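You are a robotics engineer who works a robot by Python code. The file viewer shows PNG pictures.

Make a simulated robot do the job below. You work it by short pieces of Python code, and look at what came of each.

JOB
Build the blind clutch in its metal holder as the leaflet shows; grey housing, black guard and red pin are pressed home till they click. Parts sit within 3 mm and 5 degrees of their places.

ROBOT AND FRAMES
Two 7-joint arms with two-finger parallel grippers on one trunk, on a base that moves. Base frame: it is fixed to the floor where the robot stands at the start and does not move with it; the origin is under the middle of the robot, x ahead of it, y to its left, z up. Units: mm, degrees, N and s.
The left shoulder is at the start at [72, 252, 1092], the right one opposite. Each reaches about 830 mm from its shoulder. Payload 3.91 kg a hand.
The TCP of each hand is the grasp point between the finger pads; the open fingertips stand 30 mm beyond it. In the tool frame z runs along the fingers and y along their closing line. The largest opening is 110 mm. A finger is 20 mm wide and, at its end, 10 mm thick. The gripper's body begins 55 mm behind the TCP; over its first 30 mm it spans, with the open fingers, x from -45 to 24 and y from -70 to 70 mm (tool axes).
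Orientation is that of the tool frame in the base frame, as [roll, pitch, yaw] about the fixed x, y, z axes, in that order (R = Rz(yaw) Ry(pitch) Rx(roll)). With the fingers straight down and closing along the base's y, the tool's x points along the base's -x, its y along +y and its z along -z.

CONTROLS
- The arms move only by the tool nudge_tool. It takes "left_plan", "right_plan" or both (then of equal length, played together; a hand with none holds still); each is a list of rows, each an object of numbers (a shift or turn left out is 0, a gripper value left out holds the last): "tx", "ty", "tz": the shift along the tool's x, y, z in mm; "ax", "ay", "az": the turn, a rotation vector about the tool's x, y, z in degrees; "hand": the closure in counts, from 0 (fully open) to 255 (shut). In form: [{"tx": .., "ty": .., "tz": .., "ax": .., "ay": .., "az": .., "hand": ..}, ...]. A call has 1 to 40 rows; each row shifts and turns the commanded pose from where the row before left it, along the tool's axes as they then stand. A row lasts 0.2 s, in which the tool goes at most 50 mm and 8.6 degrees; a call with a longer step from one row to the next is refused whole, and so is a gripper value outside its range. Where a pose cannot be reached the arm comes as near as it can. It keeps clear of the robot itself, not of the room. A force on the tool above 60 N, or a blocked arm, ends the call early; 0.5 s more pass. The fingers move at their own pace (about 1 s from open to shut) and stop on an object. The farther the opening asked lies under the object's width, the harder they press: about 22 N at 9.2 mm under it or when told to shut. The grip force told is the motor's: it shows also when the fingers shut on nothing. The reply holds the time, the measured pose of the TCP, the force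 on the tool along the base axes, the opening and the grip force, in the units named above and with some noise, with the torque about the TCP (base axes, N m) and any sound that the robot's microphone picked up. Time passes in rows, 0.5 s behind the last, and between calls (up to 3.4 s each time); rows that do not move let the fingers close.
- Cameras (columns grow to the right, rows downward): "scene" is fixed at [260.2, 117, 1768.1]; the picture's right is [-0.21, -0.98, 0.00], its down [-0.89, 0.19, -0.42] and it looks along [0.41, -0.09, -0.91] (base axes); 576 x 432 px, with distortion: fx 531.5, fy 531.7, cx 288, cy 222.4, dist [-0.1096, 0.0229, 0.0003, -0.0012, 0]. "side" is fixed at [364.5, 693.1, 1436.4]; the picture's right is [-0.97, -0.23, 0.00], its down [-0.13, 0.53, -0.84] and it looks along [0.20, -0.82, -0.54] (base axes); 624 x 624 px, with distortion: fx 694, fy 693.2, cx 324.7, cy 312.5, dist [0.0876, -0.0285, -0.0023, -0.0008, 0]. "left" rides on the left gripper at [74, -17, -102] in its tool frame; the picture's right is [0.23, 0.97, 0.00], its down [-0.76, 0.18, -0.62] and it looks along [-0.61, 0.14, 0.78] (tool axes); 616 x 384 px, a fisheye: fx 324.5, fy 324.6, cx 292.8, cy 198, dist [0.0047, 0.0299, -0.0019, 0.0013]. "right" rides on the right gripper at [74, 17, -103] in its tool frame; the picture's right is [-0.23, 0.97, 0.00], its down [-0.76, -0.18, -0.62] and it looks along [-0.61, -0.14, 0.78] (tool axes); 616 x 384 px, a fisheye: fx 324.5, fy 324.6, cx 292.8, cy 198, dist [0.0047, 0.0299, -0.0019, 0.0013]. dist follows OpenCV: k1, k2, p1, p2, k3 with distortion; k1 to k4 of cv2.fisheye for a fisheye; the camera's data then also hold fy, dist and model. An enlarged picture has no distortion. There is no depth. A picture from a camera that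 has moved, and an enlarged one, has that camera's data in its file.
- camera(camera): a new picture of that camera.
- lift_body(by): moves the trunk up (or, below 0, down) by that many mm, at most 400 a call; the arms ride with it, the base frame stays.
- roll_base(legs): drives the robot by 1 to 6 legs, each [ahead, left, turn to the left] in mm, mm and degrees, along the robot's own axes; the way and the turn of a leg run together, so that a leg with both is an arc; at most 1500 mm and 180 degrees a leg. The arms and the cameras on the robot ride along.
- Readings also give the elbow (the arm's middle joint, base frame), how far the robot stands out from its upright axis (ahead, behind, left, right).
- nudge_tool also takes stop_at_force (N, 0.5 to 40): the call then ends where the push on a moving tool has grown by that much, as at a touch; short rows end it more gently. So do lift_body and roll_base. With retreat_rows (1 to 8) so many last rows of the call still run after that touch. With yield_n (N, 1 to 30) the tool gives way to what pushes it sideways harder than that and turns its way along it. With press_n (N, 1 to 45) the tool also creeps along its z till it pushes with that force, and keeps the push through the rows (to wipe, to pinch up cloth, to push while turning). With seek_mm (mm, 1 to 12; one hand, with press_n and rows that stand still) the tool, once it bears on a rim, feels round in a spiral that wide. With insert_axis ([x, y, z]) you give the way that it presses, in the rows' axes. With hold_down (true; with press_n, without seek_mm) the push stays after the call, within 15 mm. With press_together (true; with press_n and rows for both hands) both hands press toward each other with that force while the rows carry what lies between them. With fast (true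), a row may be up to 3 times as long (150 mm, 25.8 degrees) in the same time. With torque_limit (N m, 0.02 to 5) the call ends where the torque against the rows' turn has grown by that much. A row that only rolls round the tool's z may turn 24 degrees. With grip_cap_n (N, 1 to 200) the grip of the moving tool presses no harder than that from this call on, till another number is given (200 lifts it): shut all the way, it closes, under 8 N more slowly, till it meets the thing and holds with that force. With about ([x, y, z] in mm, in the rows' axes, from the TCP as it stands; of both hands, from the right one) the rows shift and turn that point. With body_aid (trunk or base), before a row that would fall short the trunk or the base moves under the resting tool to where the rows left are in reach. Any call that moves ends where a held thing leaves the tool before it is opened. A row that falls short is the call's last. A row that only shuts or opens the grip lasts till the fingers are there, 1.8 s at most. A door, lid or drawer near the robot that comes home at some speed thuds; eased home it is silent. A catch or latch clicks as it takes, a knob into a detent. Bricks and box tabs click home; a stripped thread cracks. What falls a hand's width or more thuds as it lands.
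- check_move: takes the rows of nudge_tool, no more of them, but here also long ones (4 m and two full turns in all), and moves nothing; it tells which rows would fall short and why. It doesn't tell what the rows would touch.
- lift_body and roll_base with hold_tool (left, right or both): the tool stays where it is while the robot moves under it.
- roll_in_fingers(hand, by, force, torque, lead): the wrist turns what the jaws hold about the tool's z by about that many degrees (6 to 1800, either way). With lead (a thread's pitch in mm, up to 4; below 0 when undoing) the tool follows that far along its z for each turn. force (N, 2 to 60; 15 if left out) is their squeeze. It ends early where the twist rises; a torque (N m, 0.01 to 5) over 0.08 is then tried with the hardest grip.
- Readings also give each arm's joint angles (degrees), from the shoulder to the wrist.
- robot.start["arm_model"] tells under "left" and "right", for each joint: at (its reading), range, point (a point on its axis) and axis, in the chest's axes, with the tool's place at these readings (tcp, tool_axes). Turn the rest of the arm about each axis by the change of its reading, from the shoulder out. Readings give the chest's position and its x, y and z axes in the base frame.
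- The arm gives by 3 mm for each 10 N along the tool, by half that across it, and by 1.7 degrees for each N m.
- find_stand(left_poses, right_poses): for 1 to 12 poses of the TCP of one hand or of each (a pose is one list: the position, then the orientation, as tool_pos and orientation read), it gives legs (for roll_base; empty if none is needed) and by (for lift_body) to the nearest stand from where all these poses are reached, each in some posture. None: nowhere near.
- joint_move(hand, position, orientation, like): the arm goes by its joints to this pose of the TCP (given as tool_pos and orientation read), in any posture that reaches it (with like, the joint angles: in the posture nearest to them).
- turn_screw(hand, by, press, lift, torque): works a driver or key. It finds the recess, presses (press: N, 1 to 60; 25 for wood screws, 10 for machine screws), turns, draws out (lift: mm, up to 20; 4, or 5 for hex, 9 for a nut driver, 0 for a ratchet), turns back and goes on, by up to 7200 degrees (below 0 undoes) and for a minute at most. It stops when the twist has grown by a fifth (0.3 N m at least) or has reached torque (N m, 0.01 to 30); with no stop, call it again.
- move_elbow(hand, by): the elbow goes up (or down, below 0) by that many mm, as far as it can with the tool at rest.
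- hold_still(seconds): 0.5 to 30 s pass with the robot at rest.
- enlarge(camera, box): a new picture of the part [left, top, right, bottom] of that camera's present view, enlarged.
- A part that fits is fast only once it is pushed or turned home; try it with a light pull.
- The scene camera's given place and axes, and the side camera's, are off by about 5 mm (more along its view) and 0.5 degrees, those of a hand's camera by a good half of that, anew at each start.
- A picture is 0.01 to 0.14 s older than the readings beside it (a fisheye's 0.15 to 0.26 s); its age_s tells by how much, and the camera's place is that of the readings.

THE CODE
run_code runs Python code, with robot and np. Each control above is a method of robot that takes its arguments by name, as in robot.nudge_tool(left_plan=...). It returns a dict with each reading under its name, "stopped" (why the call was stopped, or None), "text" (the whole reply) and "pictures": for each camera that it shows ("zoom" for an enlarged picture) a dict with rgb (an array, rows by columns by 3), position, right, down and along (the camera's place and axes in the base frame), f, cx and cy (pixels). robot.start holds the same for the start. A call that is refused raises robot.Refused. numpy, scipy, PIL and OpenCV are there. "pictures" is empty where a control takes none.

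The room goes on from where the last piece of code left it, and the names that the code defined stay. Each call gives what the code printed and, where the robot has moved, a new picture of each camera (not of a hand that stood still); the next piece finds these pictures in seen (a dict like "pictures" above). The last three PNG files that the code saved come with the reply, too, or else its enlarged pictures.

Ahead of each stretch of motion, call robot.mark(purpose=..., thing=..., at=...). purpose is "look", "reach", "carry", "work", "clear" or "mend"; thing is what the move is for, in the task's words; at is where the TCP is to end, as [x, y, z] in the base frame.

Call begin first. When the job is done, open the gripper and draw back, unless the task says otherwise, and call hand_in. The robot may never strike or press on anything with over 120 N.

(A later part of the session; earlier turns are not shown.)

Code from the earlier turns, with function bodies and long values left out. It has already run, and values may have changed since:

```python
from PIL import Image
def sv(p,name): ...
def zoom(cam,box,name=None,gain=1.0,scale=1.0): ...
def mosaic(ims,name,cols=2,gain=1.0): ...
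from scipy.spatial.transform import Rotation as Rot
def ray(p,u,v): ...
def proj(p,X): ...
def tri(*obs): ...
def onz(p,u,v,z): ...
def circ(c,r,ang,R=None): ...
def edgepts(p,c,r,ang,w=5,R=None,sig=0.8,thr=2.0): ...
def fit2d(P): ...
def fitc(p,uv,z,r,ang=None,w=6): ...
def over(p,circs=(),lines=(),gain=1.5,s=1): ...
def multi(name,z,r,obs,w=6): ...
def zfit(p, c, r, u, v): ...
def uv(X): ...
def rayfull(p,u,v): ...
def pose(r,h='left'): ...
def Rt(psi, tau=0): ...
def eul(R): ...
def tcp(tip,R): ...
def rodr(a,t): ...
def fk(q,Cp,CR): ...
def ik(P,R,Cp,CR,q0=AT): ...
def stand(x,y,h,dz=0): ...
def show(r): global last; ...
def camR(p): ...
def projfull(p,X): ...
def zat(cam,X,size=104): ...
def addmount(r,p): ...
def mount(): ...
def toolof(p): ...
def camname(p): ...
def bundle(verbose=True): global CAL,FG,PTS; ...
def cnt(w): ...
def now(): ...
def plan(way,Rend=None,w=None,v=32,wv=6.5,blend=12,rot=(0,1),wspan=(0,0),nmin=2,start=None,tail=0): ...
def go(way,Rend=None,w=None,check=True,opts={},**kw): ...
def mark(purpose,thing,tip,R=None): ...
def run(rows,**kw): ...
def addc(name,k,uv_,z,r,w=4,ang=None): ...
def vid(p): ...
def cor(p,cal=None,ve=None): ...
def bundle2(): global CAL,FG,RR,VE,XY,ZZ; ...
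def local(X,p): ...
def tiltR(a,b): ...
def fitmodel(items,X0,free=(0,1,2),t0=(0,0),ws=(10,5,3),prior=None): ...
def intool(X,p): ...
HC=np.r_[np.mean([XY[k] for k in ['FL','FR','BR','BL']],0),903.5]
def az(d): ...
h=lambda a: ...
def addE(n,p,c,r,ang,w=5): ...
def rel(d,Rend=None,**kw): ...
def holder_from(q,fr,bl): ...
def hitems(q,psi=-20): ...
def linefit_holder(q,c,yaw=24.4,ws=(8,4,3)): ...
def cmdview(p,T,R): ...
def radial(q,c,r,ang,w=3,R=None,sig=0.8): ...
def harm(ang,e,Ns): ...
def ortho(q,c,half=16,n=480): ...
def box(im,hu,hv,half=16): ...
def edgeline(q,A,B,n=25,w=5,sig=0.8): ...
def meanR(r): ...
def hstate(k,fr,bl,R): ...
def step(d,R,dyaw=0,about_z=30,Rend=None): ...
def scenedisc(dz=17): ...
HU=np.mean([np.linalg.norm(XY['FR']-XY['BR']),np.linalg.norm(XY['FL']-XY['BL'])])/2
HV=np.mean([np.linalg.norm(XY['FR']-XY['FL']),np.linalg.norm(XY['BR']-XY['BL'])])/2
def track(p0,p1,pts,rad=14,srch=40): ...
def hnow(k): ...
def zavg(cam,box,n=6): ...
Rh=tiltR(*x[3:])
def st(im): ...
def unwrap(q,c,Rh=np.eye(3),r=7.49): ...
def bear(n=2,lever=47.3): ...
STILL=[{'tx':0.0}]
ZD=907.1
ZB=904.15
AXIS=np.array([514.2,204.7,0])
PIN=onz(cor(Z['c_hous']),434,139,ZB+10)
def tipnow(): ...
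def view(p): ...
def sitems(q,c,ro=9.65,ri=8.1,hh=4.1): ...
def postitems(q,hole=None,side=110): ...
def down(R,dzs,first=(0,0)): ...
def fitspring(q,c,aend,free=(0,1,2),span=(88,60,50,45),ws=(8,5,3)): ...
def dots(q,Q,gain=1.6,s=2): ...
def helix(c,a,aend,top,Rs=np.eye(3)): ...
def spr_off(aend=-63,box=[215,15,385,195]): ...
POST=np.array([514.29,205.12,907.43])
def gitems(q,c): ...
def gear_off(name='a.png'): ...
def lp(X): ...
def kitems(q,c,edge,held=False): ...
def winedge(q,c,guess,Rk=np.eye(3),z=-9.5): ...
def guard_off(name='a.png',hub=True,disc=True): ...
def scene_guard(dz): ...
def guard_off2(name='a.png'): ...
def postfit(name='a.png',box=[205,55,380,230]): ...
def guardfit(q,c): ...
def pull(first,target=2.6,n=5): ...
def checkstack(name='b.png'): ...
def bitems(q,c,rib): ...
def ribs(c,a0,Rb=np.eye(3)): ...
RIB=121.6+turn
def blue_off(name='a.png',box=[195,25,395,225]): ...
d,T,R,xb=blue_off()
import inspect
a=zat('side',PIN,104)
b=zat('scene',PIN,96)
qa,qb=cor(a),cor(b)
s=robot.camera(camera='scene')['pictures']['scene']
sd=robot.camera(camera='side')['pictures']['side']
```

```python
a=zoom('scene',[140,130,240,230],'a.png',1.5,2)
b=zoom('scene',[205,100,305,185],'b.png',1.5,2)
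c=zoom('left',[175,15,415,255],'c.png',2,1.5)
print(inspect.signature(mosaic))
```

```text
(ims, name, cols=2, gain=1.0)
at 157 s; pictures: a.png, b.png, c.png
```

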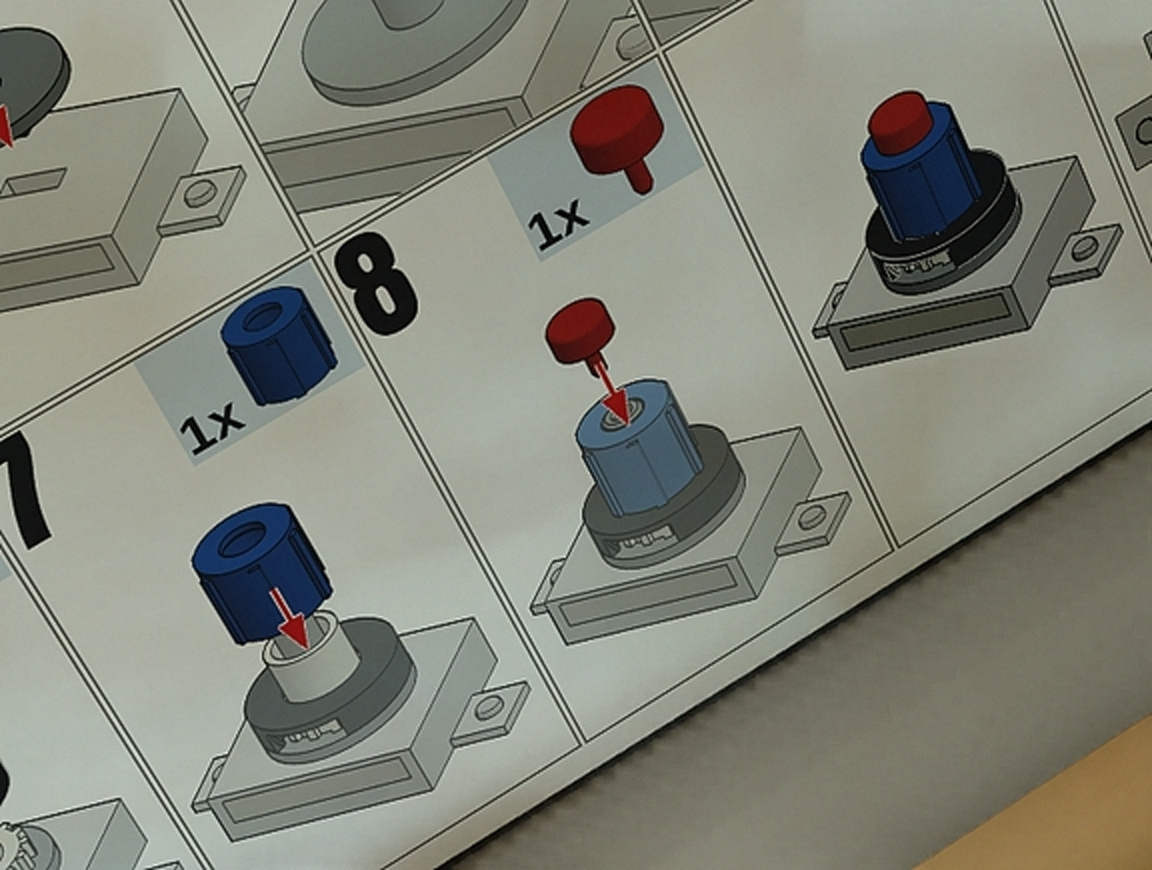

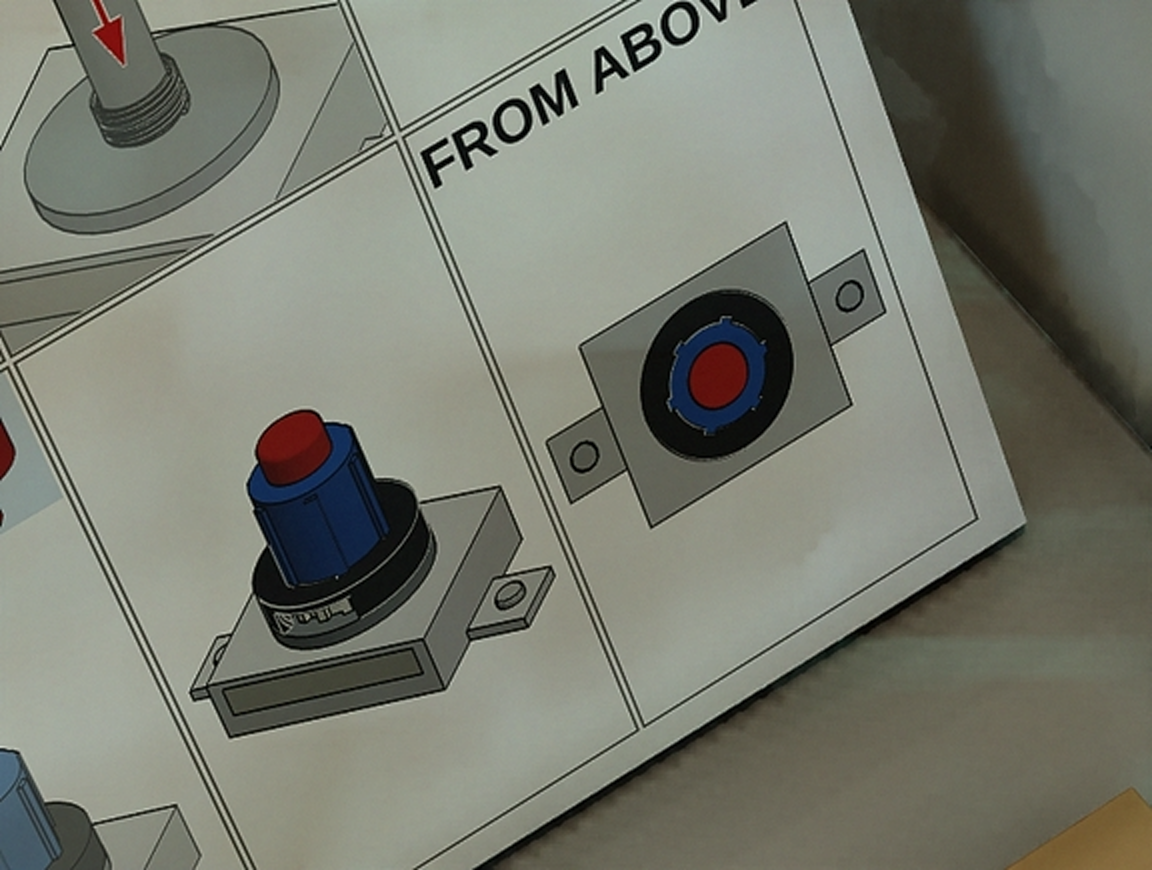

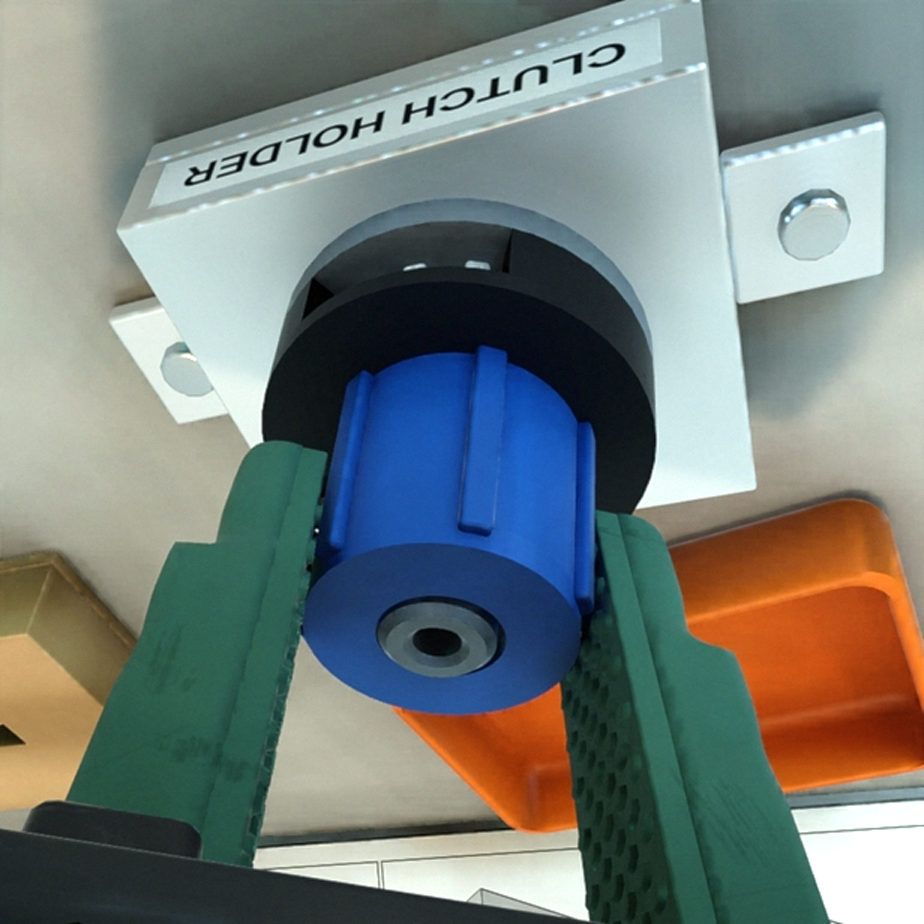

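```python
T,R=tipnow()
RP=Rt(-29)
way=[T+[0,0,52],np.r_[PIN[:2],962],np.r_[PIN[:2],926]]
rows=plan(way,RP,w=35,start=(T,R),v=36,blend=13,tail=4,rot=(0.14,0.8),wspan=(0.3,1))
print(robot.check_move(left_plan=rows)['text'])
# the later carry back to the post, as a check only
rows2=plan([np.r_[PIN[:2],995],np.r_[AXIS[:2],995],np.r_[AXIS[:2],952]],RP,start=(np.r_[PIN[:2],926],RP),v=49,blend=13)
print(len(rows),len(rows2),robot.check_move(left_plan=rows[:-4]+rows2)['text'])
```

```text
every row is in reach
17 10 every row is in reach
at 157 s; pictures: scene, side
```

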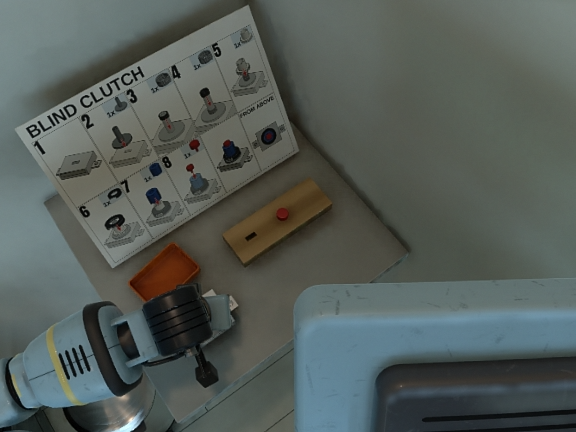

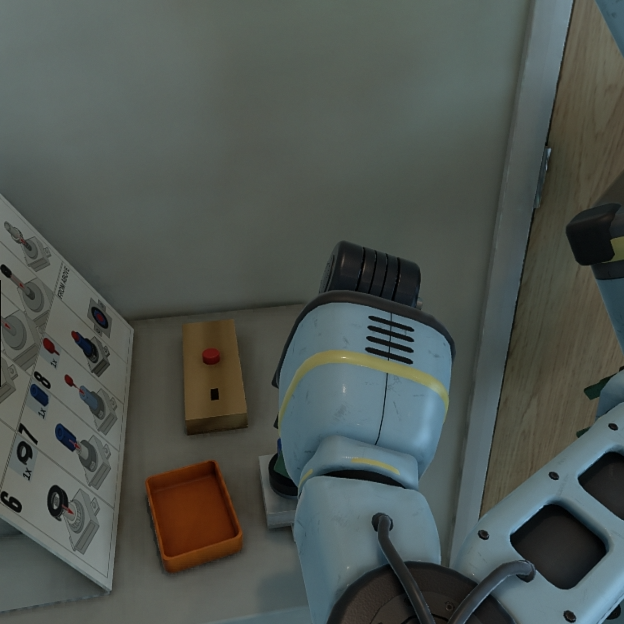

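```python
mark("clear","blue drum",T,R)
r=run([{'hand':cnt(48)}])
print(r['stopped'])
if r['stopped'] is None and 'pop' not in r['text']:
    T2,R2=tipnow();T=(T+T2)/2;R=Rot.from_matrix([R,R2]).mean().as_matrix()
    way=[T+[0,0,52],np.r_[PIN[:2],962],np.r_[PIN[:2],925]]
    mark("reach","red pin",np.r_[PIN[:2],906],RP)
    r=go(way,RP,w=35,start=(T,R),v=32,blend=13,tail=4,rot=(0.14,0.8),wspan=(0.3,1))
    print(tipnow())
```

```text
stopped: None | t 157.4 | tcp [508.6, 204.7, 960.3] [-179.8, 18.7, 174.4] | tip [518.16 203.66 931.88] | F [-0.1, 0.0, 0.6] [0.0, 0.0, 0.02] | w 47.7 0.1 | q [116.6, 82.4, -76.2, 142.7, -100.0, 91.5, -106.1]
  >> left joints allow a turn about the tool's z of: [60.0, -270.0]
   tip(cam) [518.6  205.11 933.62] [-179.87   18.78  174.34]
None
check: 18 rows; every row is in reach
stopped: None | t 161.1 | tcp [671.9, 34.6, 954.9] [180.0, 0.0, 151.0] | tip [671.9  34.6 924.9] | F [0.3, -0.3, 0.2] [0.02, 0.0, 0.03] | w 34.4 0.1 | q [119.6, 37.5, -81.1, 82.3, -91.5, 98.4, -144.1]
  >> left joints allow a turn about the tool's z of: [20.0, -310.0]
   tip(cam) [672.14  36.23 924.43] [-179.99    0.04  150.99]
(array([672.02,  35.41, 924.66]), array([[-0.87,  0.48,  0.  ],
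       [ 0.48,  0.87, -0.  ],
       [-0.  , -0.  , -1.  ]]))
at 161 s; pictures: scene, left, side
```

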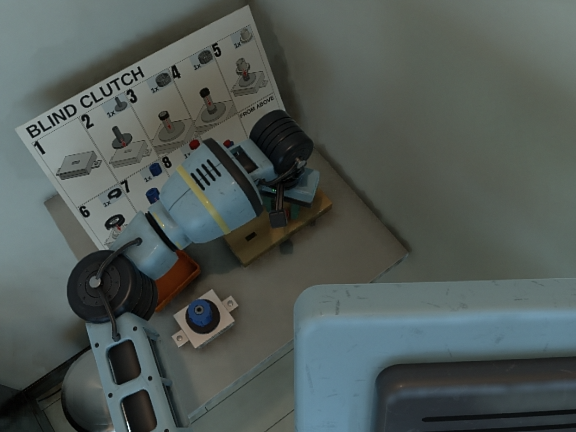

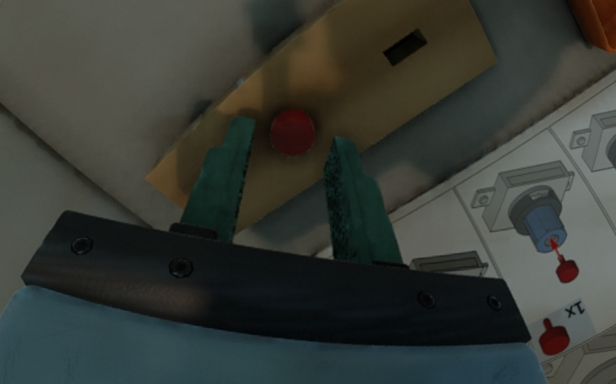

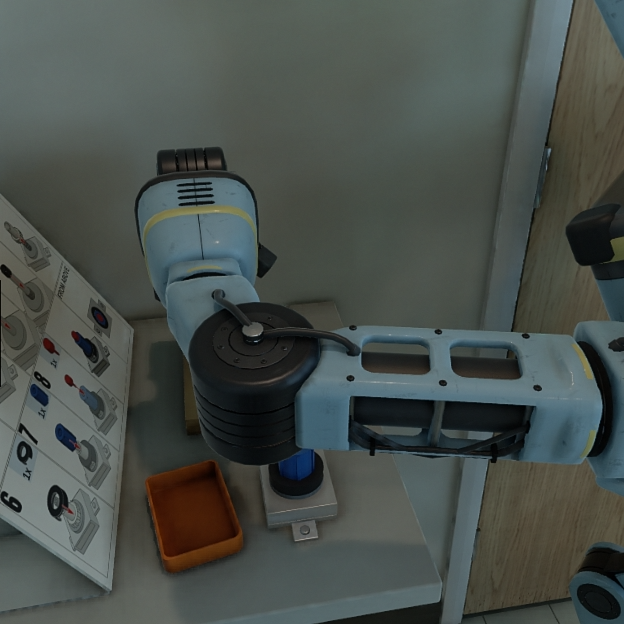

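```python
q,T,R=view(zavg('left',[235,80,355,190],3));a0=az(PIN-q['position'])
def redq(q):
    q2=dict(q);im=q['rgb'].astype(np.float32);g=im[...,1]*2;q2['rgb']=np.stack([g,g,g],-1);return q2
it=[(redq(q),0,10.6,a0+np.arange(-85,86,4.)),(redq(q),-10,10.6,a0+180+np.arange(-75,76,4.))]
x,res=fitmodel(it,PIN,free=(0,1),ws=(20,8,4));print(x,res,R.T@(x[:3]-T))
x2,res=fitmodel(it,x[:3],free=(0,1,2),ws=(8,4));print(x2,res,R.T@(x2[:3]-T))
Image.fromarray(over(q,[(x[:3],10.6),(x[:3]-[0,0,10],10.6)],gain=2.5,s=2)).save('a.png')
qs,qc=checkstack('b.png')
qw=view(zavg('left',[130,0,510,260],2))[0]
Image.fromarray(over(qw,[],gain=2.2,s=2)).save('c.png')
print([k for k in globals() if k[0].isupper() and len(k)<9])
```

```text
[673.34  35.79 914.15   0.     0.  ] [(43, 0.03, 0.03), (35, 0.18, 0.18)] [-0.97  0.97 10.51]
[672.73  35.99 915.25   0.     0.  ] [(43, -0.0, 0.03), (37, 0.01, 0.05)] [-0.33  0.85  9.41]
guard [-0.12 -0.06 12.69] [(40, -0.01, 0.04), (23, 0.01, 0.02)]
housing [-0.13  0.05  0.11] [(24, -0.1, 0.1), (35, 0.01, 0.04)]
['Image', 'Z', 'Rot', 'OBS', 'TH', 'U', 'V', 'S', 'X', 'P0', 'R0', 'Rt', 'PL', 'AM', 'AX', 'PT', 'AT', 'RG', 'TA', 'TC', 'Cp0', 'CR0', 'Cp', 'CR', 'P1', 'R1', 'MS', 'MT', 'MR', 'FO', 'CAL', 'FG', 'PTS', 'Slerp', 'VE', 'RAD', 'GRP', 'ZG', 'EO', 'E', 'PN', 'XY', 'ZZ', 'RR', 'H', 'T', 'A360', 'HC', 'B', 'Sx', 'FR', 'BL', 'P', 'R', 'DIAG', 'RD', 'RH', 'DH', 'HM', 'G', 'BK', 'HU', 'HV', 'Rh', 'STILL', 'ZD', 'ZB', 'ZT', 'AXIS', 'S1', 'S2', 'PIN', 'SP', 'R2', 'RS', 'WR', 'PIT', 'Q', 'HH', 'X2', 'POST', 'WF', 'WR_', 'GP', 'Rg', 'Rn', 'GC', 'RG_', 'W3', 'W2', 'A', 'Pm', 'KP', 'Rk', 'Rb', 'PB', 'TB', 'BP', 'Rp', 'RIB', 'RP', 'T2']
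at 161 s; pictures: a.png, b.png, c.png
```

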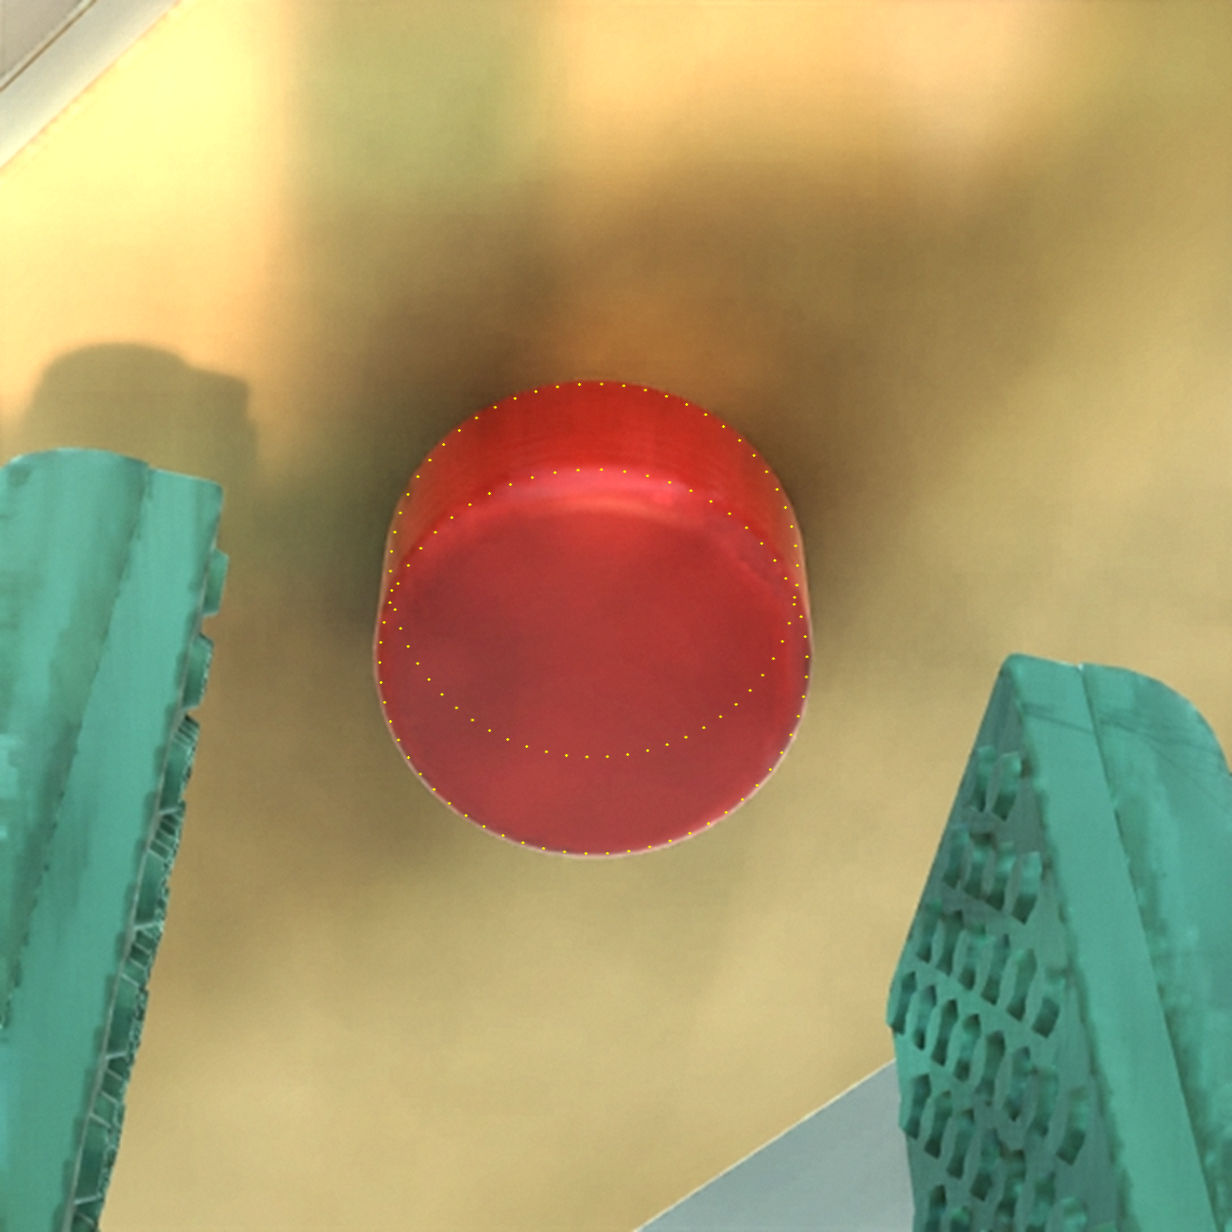

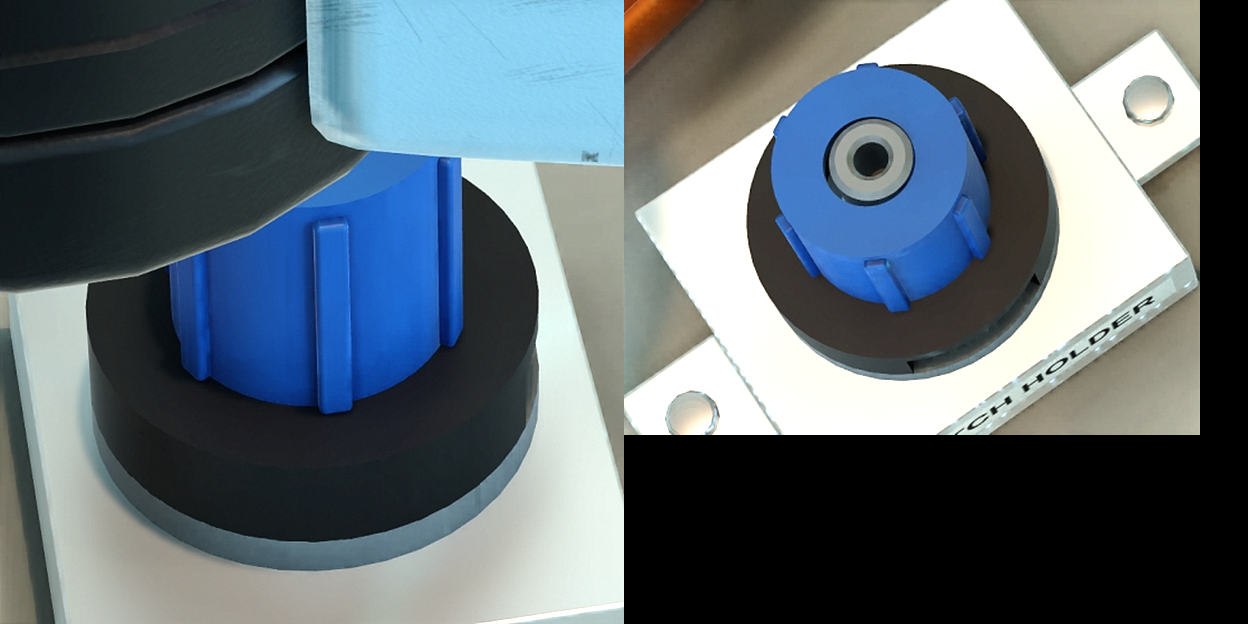

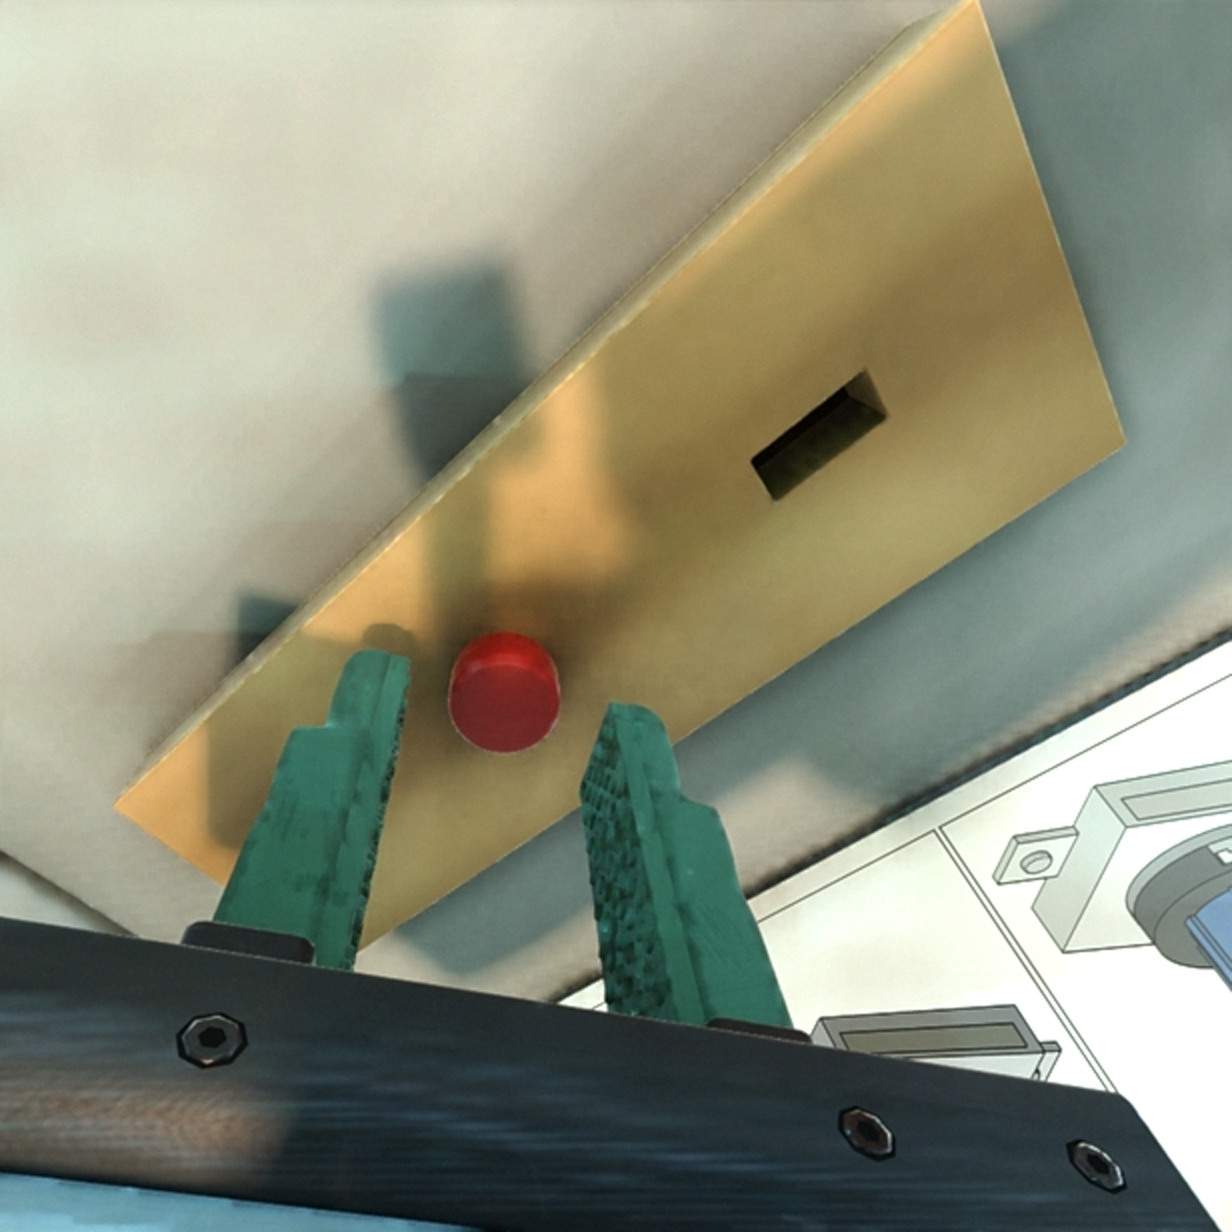

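```python
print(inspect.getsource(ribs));print(RIB,HU,HV,HC,az(HU),az(HV))
xb,res=fitmodel([(qc,0,17.47,np.arange(-40,110,3.)),(qc,0,8.19,np.arange(60,230,5.)),(qs,-33.05,17.47,np.arange(40,170,3.))],POST+[0,0,45.7],free=(0,1,2),ws=(8,4,2));print(xb[:3]-POST,res)
mosaic([over(qs,[(xb[:3]-[0,0,33.05],17.47)],ribs(xb[:3],az(HU),np.eye(3)),gain=2.2),over(qc,[(xb[:3],17.47)],ribs(xb[:3],az(HU),np.eye(3)),gain=2.2)],'a.png')
```

```text
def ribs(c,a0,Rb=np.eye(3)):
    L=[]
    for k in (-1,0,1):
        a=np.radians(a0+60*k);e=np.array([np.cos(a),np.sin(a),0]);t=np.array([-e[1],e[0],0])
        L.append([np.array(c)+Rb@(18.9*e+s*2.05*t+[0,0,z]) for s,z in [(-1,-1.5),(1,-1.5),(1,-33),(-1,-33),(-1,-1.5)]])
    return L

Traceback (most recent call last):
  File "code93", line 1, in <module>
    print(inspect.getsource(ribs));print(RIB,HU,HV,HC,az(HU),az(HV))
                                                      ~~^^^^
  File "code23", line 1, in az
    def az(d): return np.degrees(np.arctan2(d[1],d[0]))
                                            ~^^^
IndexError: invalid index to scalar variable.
at 161 s; pictures: none, as the robot has not moved
```

```python
print(RIB,HU,HV,HC,Rh,az(Rh[:,0]),az(Rh[:,1]))
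xb,res=fitmodel([(qc,0,17.47,np.arange(-40,110,3.)),(qc,0,8.19,np.arange(60,230,5.)),(qs,-33.05,17.47,np.arange(40,170,3.))],POST+[0,0,45.7],free=(0,1,2),ws=(8,4,2));print(xb[:3]-POST,res)
A1=onz(qc,1148-624,100,880);A2=onz(qc,692-624,415,880);hd=az(A2-A1);print('lugs',hd)
mosaic([over(qs,[(xb[:3]-[0,0,33.05],17.47)],ribs(xb[:3],hd,np.eye(3)),gain=2.2),over(qc,[(xb[:3],17.47)],ribs(xb[:3],hd,np.eye(3))+ribs(xb[:3],hd+180,np.eye(3)),gain=2.2)],'a.png')
```

```text
174.39999999999998 34.62245188980435 39.616065613453536 [513.72 203.82 903.5 ] [[ 1.   -0.   -0.01]
 [-0.    1.   -0.  ]
 [ 0.01  0.    1.  ]] -0.00024985615089805936 90.00024985169901
[-0.26  0.35 45.63] [(40, 0.02, 0.03), (33, -0.02, 0.03), (36, 0.03, 0.05)]
lugs 114.3015763255221
at 161 s; pictures: a.png
```

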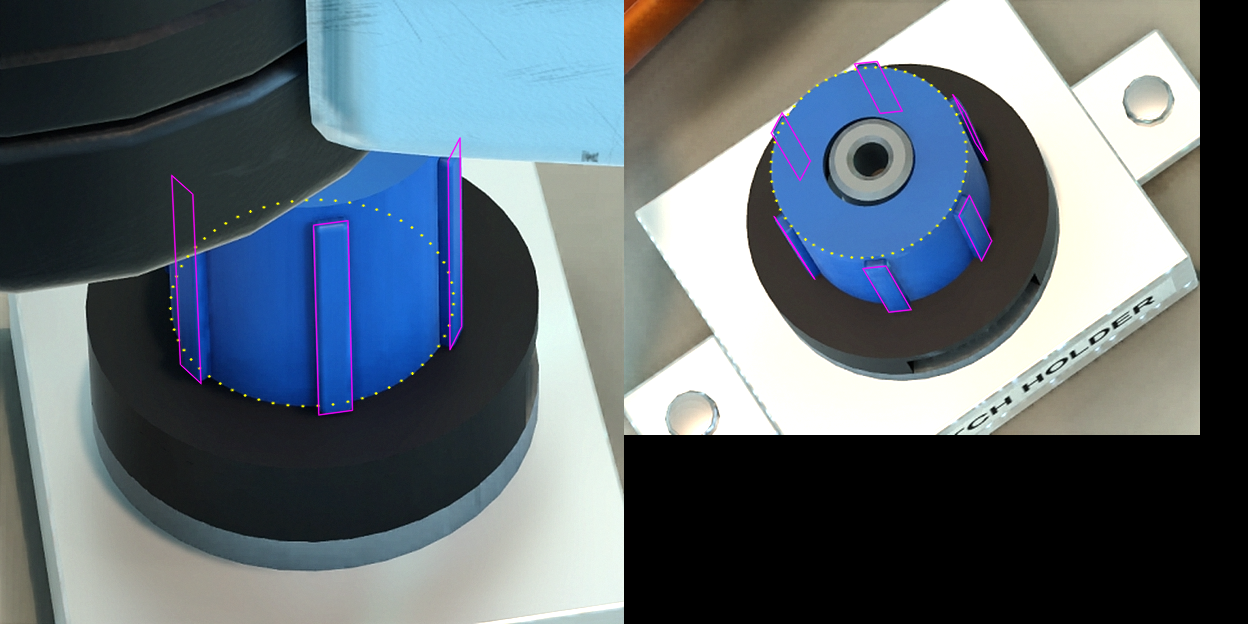

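```python
d=x[:3]-T+R@[0.1,0.13,0]
print(d)
mark("reach","red pin",np.r_[x[:2],906.1],RP)
r=run(down(R,[3.5,5,5,3.5,1.5],first=d[:2])+STILL*3,stop_at_force=5)
q,T,R=view(zavg('left',[235,110,355,220],3));a0=az(PIN-q['position'])
RPIN=10.68
it=[(redq(q),0,RPIN,a0+np.arange(-70,71,4.)),(redq(q),-10,RPIN,a0+180+np.arange(-75,76,4.))]
x,res=fitmodel(it,x[:3],free=(0,1),ws=(20,8,4));print(x,res,R.T@(x[:3]-T))
x2,res=fitmodel(it,x[:3],free=(0,1,2),ws=(8,4));print(x2,res,R.T@(x2[:3]-T))
Image.fromarray(over(q,[(x[:3],RPIN),(x[:3]-[0,0,10],RPIN)],gain=2.5,s=2)).save('a.png')
```

```text
[  1.3    0.53 -10.51]
stopped: None | t 162.9 | tcp [673.9, 35.9, 935.9] [180.0, 0.0, 151.0] | tip [673.9  35.9 905.9] | F [-0.4, -0.7, 0.3] [0.0, 0.03, -0.02] | w 34.4 0.1 | q [117.9, 37.6, -81.7, 82.2, -92.6, 96.6, -144.5]
  >> left joints allow a turn about the tool's z of: [20.0, -310.0]
   tip(cam) [674.49  36.49 905.92] [-179.94    0.05  150.97]
[673.09  35.82 914.15   0.     0.  ] [(36, -0.02, 0.03), (38, 0.03, 0.09)] [ 0.78 -0.87 -8.24]
[673.09  35.82 914.15   0.     0.  ] [(36, -0.02, 0.03), (38, 0.03, 0.09)] [ 0.78 -0.87 -8.24]
at 163 s; pictures: scene, left, side, a.png
```

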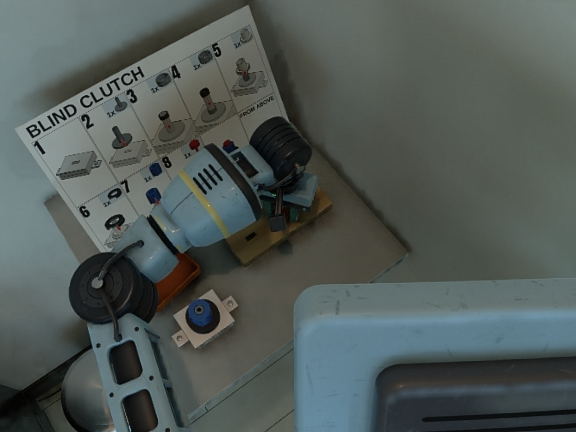

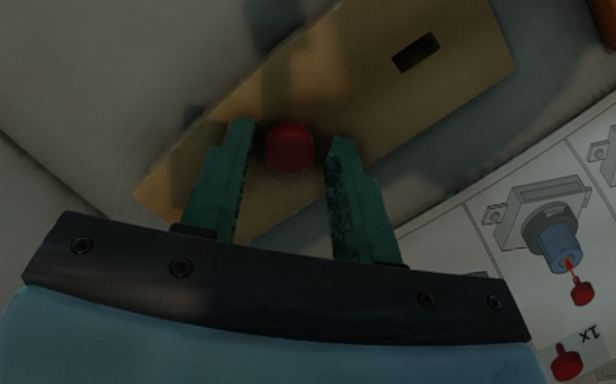

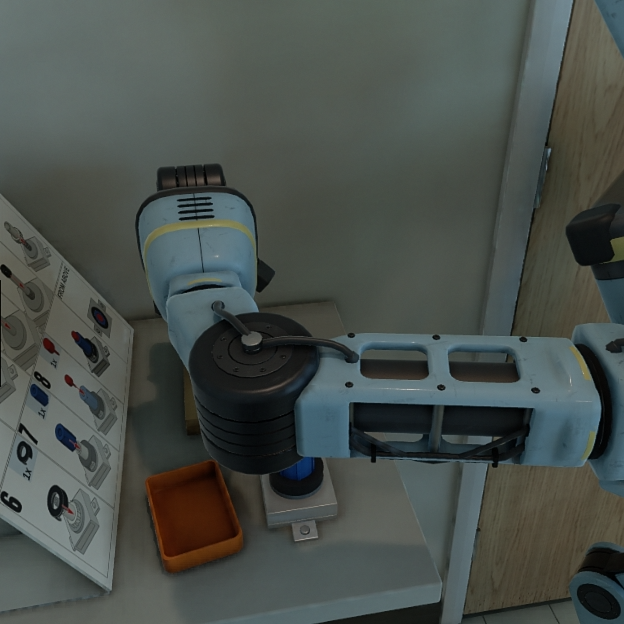

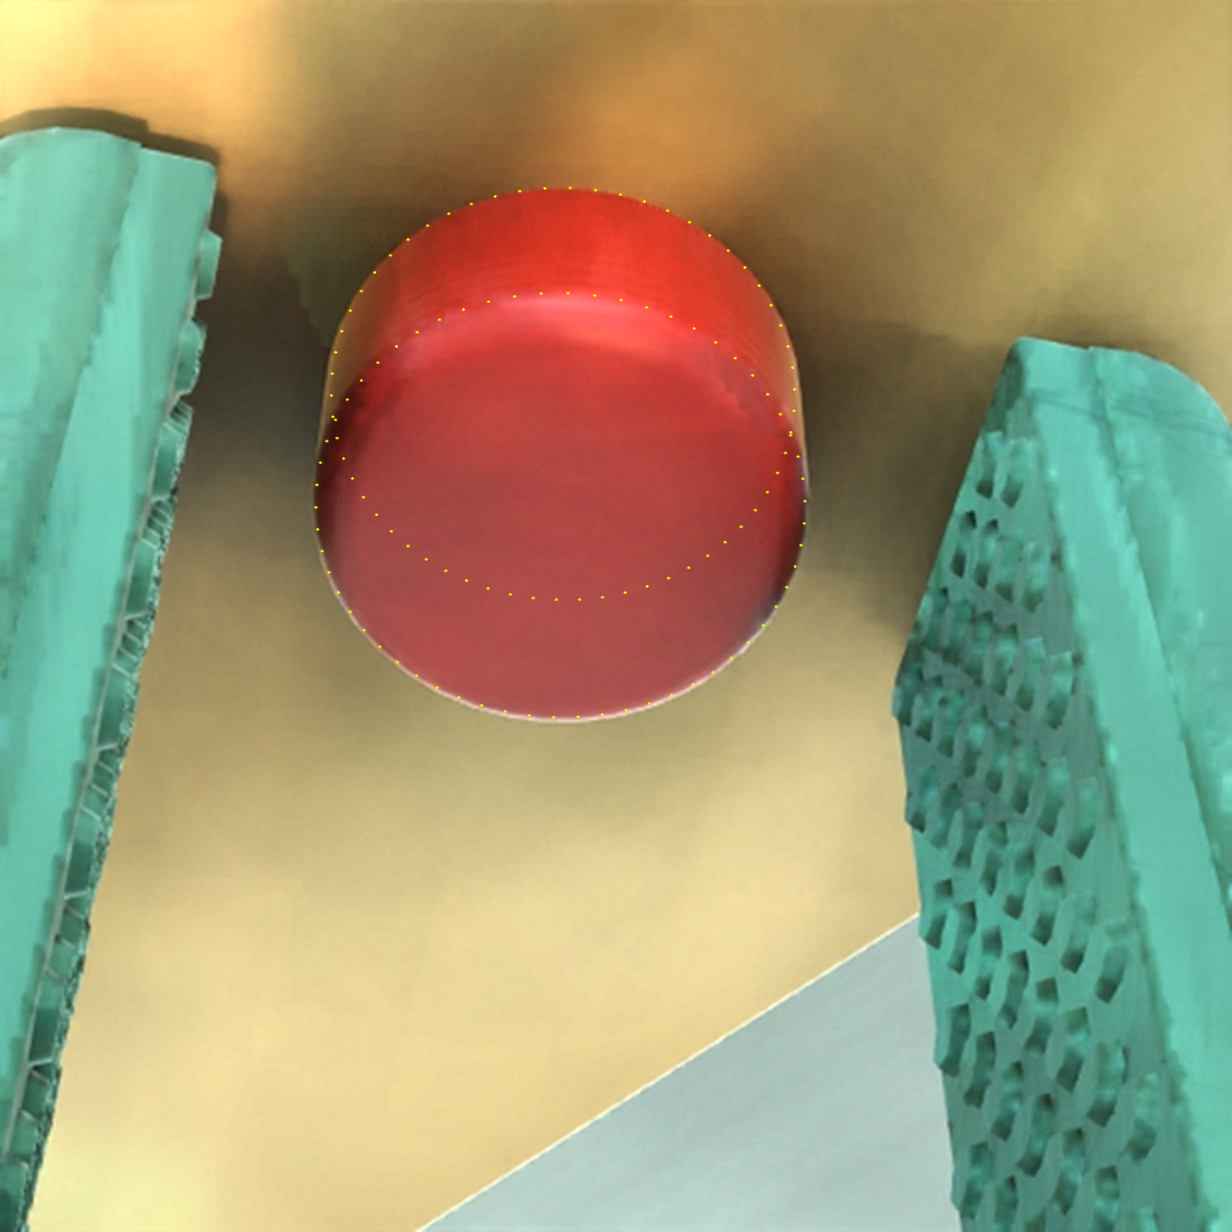

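```python
r=run([{'tx':0.5,'ty':-0.65,'tz':0.3,'hand':cnt(26)},{'hand':255}]+STILL*3)
def pinfit(name='a.png',X0=None,free=(0,1,2),box=[240,100,340,200]):
    q,T,R=view(zavg('left',box,3));X0=T+R@(np.array([0.2,-0.13,-8.5]) if X0 is None else X0);a0=az(X0-q['position'])
    it=[(redq(q),0,RPIN,a0+np.arange(-60,61,3.)),(redq(q),-10,RPIN,a0+180+np.arange(-66,67,3.))]
    x,res=fitmodel(it,X0,free=(0,1),ws=(20,8,4));print(x,res,R.T@(x[:3]-T))
    x2,res=fitmodel(it,x[:3],free=free,ws=(8,4));print(x2,res,R.T@(x2[:3]-T))
    Image.fromarray(over(q,[(x[:3],RPIN),(x[:3]-[0,0,10],RPIN)],gain=2.5,s=2)).save(name)
    return R.T@(x[:3]-T),q,T,R
PP,qp0,T,R=pinfit()
```

```text
stopped: None | t 164.5 | tcp [673.9, 35.9, 935.9] [180.0, 0.0, 151.0] | tip [673.9  35.9 905.9] | F [0.5, 0.6, 0.5] [0.04, 0.0, 0.0] | w 20.4 21.3 | q [117.9, 37.6, -81.7, 82.2, -92.6, 96.6, -144.5]
  >> left joints allow a turn about the tool's z of: [20.0, -310.0]
   tip(cam) [674.49  36.47 905.92] [-179.93    0.05  150.97]
[673.29  36.43 914.41   0.     0.  ] [(41, -0.0, 0.02), (42, 0.0, 0.06)] [ 0.9  -0.23 -8.5 ]
[673.29  36.44 914.43   0.     0.  ] [(41, -0.0, 0.02), (42, 0.0, 0.06)] [ 0.91 -0.23 -8.52]
at 165 s; pictures: scene, left, side, a.png
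```

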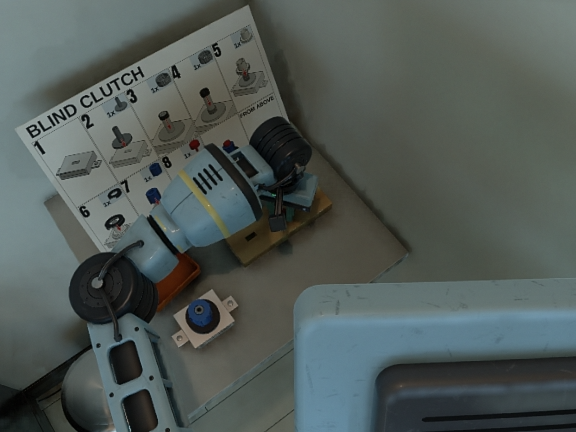

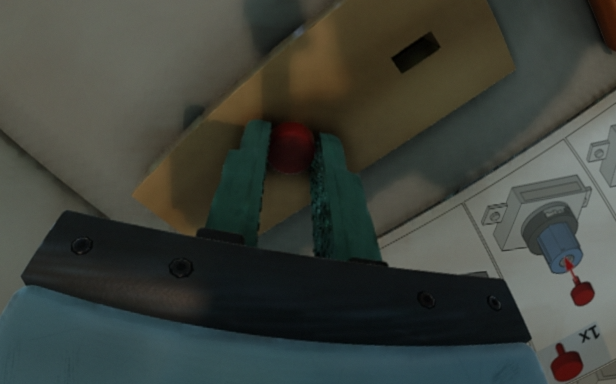

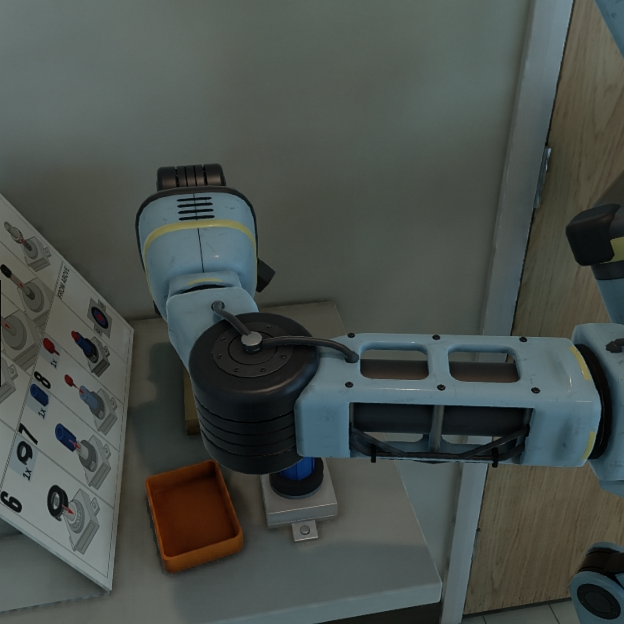

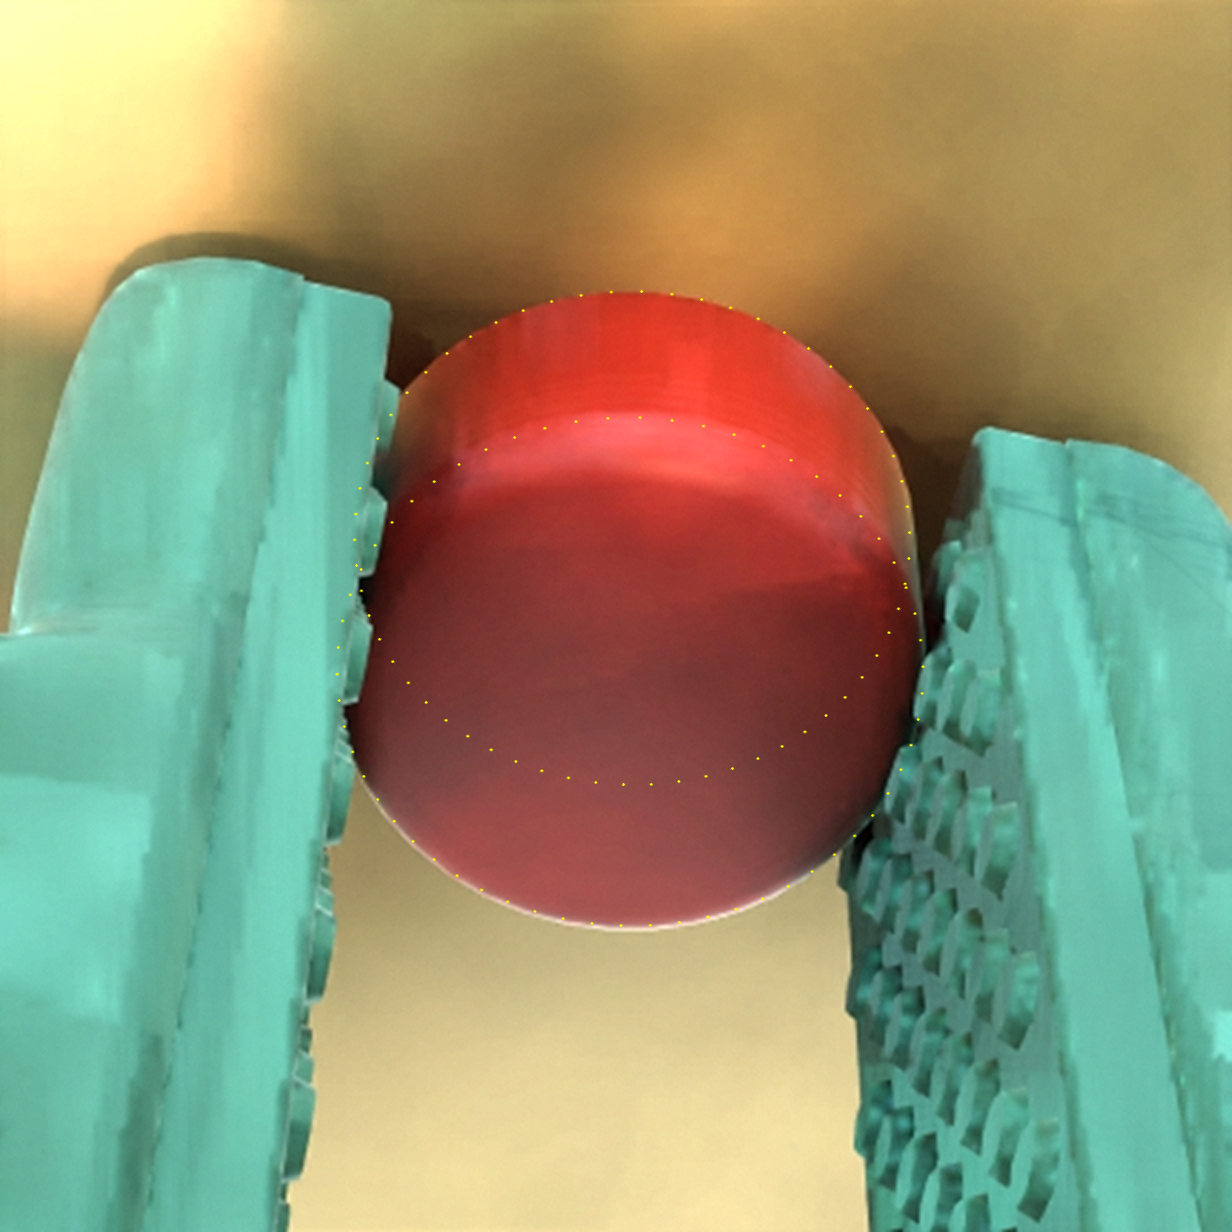

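```python
mark("carry","red pin",np.r_[AXIS[:2],957],RP)
r=run(down(R,[-3,-4.5,-5,-5,-5,-5,-4.5]),stop_at_force=5)
PP1,qp1,T,R=pinfit(box=[240,90,340,190])
a=zat('scene',T-[0,0,8],80);b=zat('side',T-[0,0,8],104)
mosaic([over(cor(b),[],gain=2),over(cor(a),[],gain=2)],'b.png')
```

```text
stopped: None | t 166.3 | tcp [674.3, 35.6, 968.3] [180.0, 0.0, 151.0] | tip [674.3  35.6 938.3] | F [0.1, 0.2, 1.0] [-0.01, 0.0, -0.04] | w 20.4 22.1 | q [120.6, 37.1, -80.4, 81.5, -91.0, 99.8, -144.5]
  >> left joints allow a turn about the tool's z of: [20.0, -310.0]
   tip(cam) [672.22  35.25 939.03] [-179.84   -0.08  150.97]
[672.34  35.63 947.16   0.     0.  ] [(41, 0.02, 0.02), (42, 0.02, 0.04)] [ 0.91 -0.27 -8.5 ]
[672.25  35.67 947.33   0.     0.  ] [(41, -0.0, 0.02), (42, 0.0, 0.03)] [ 1.01 -0.29 -8.67]
at 166 s; pictures: scene, left, side, a.png, b.png
```

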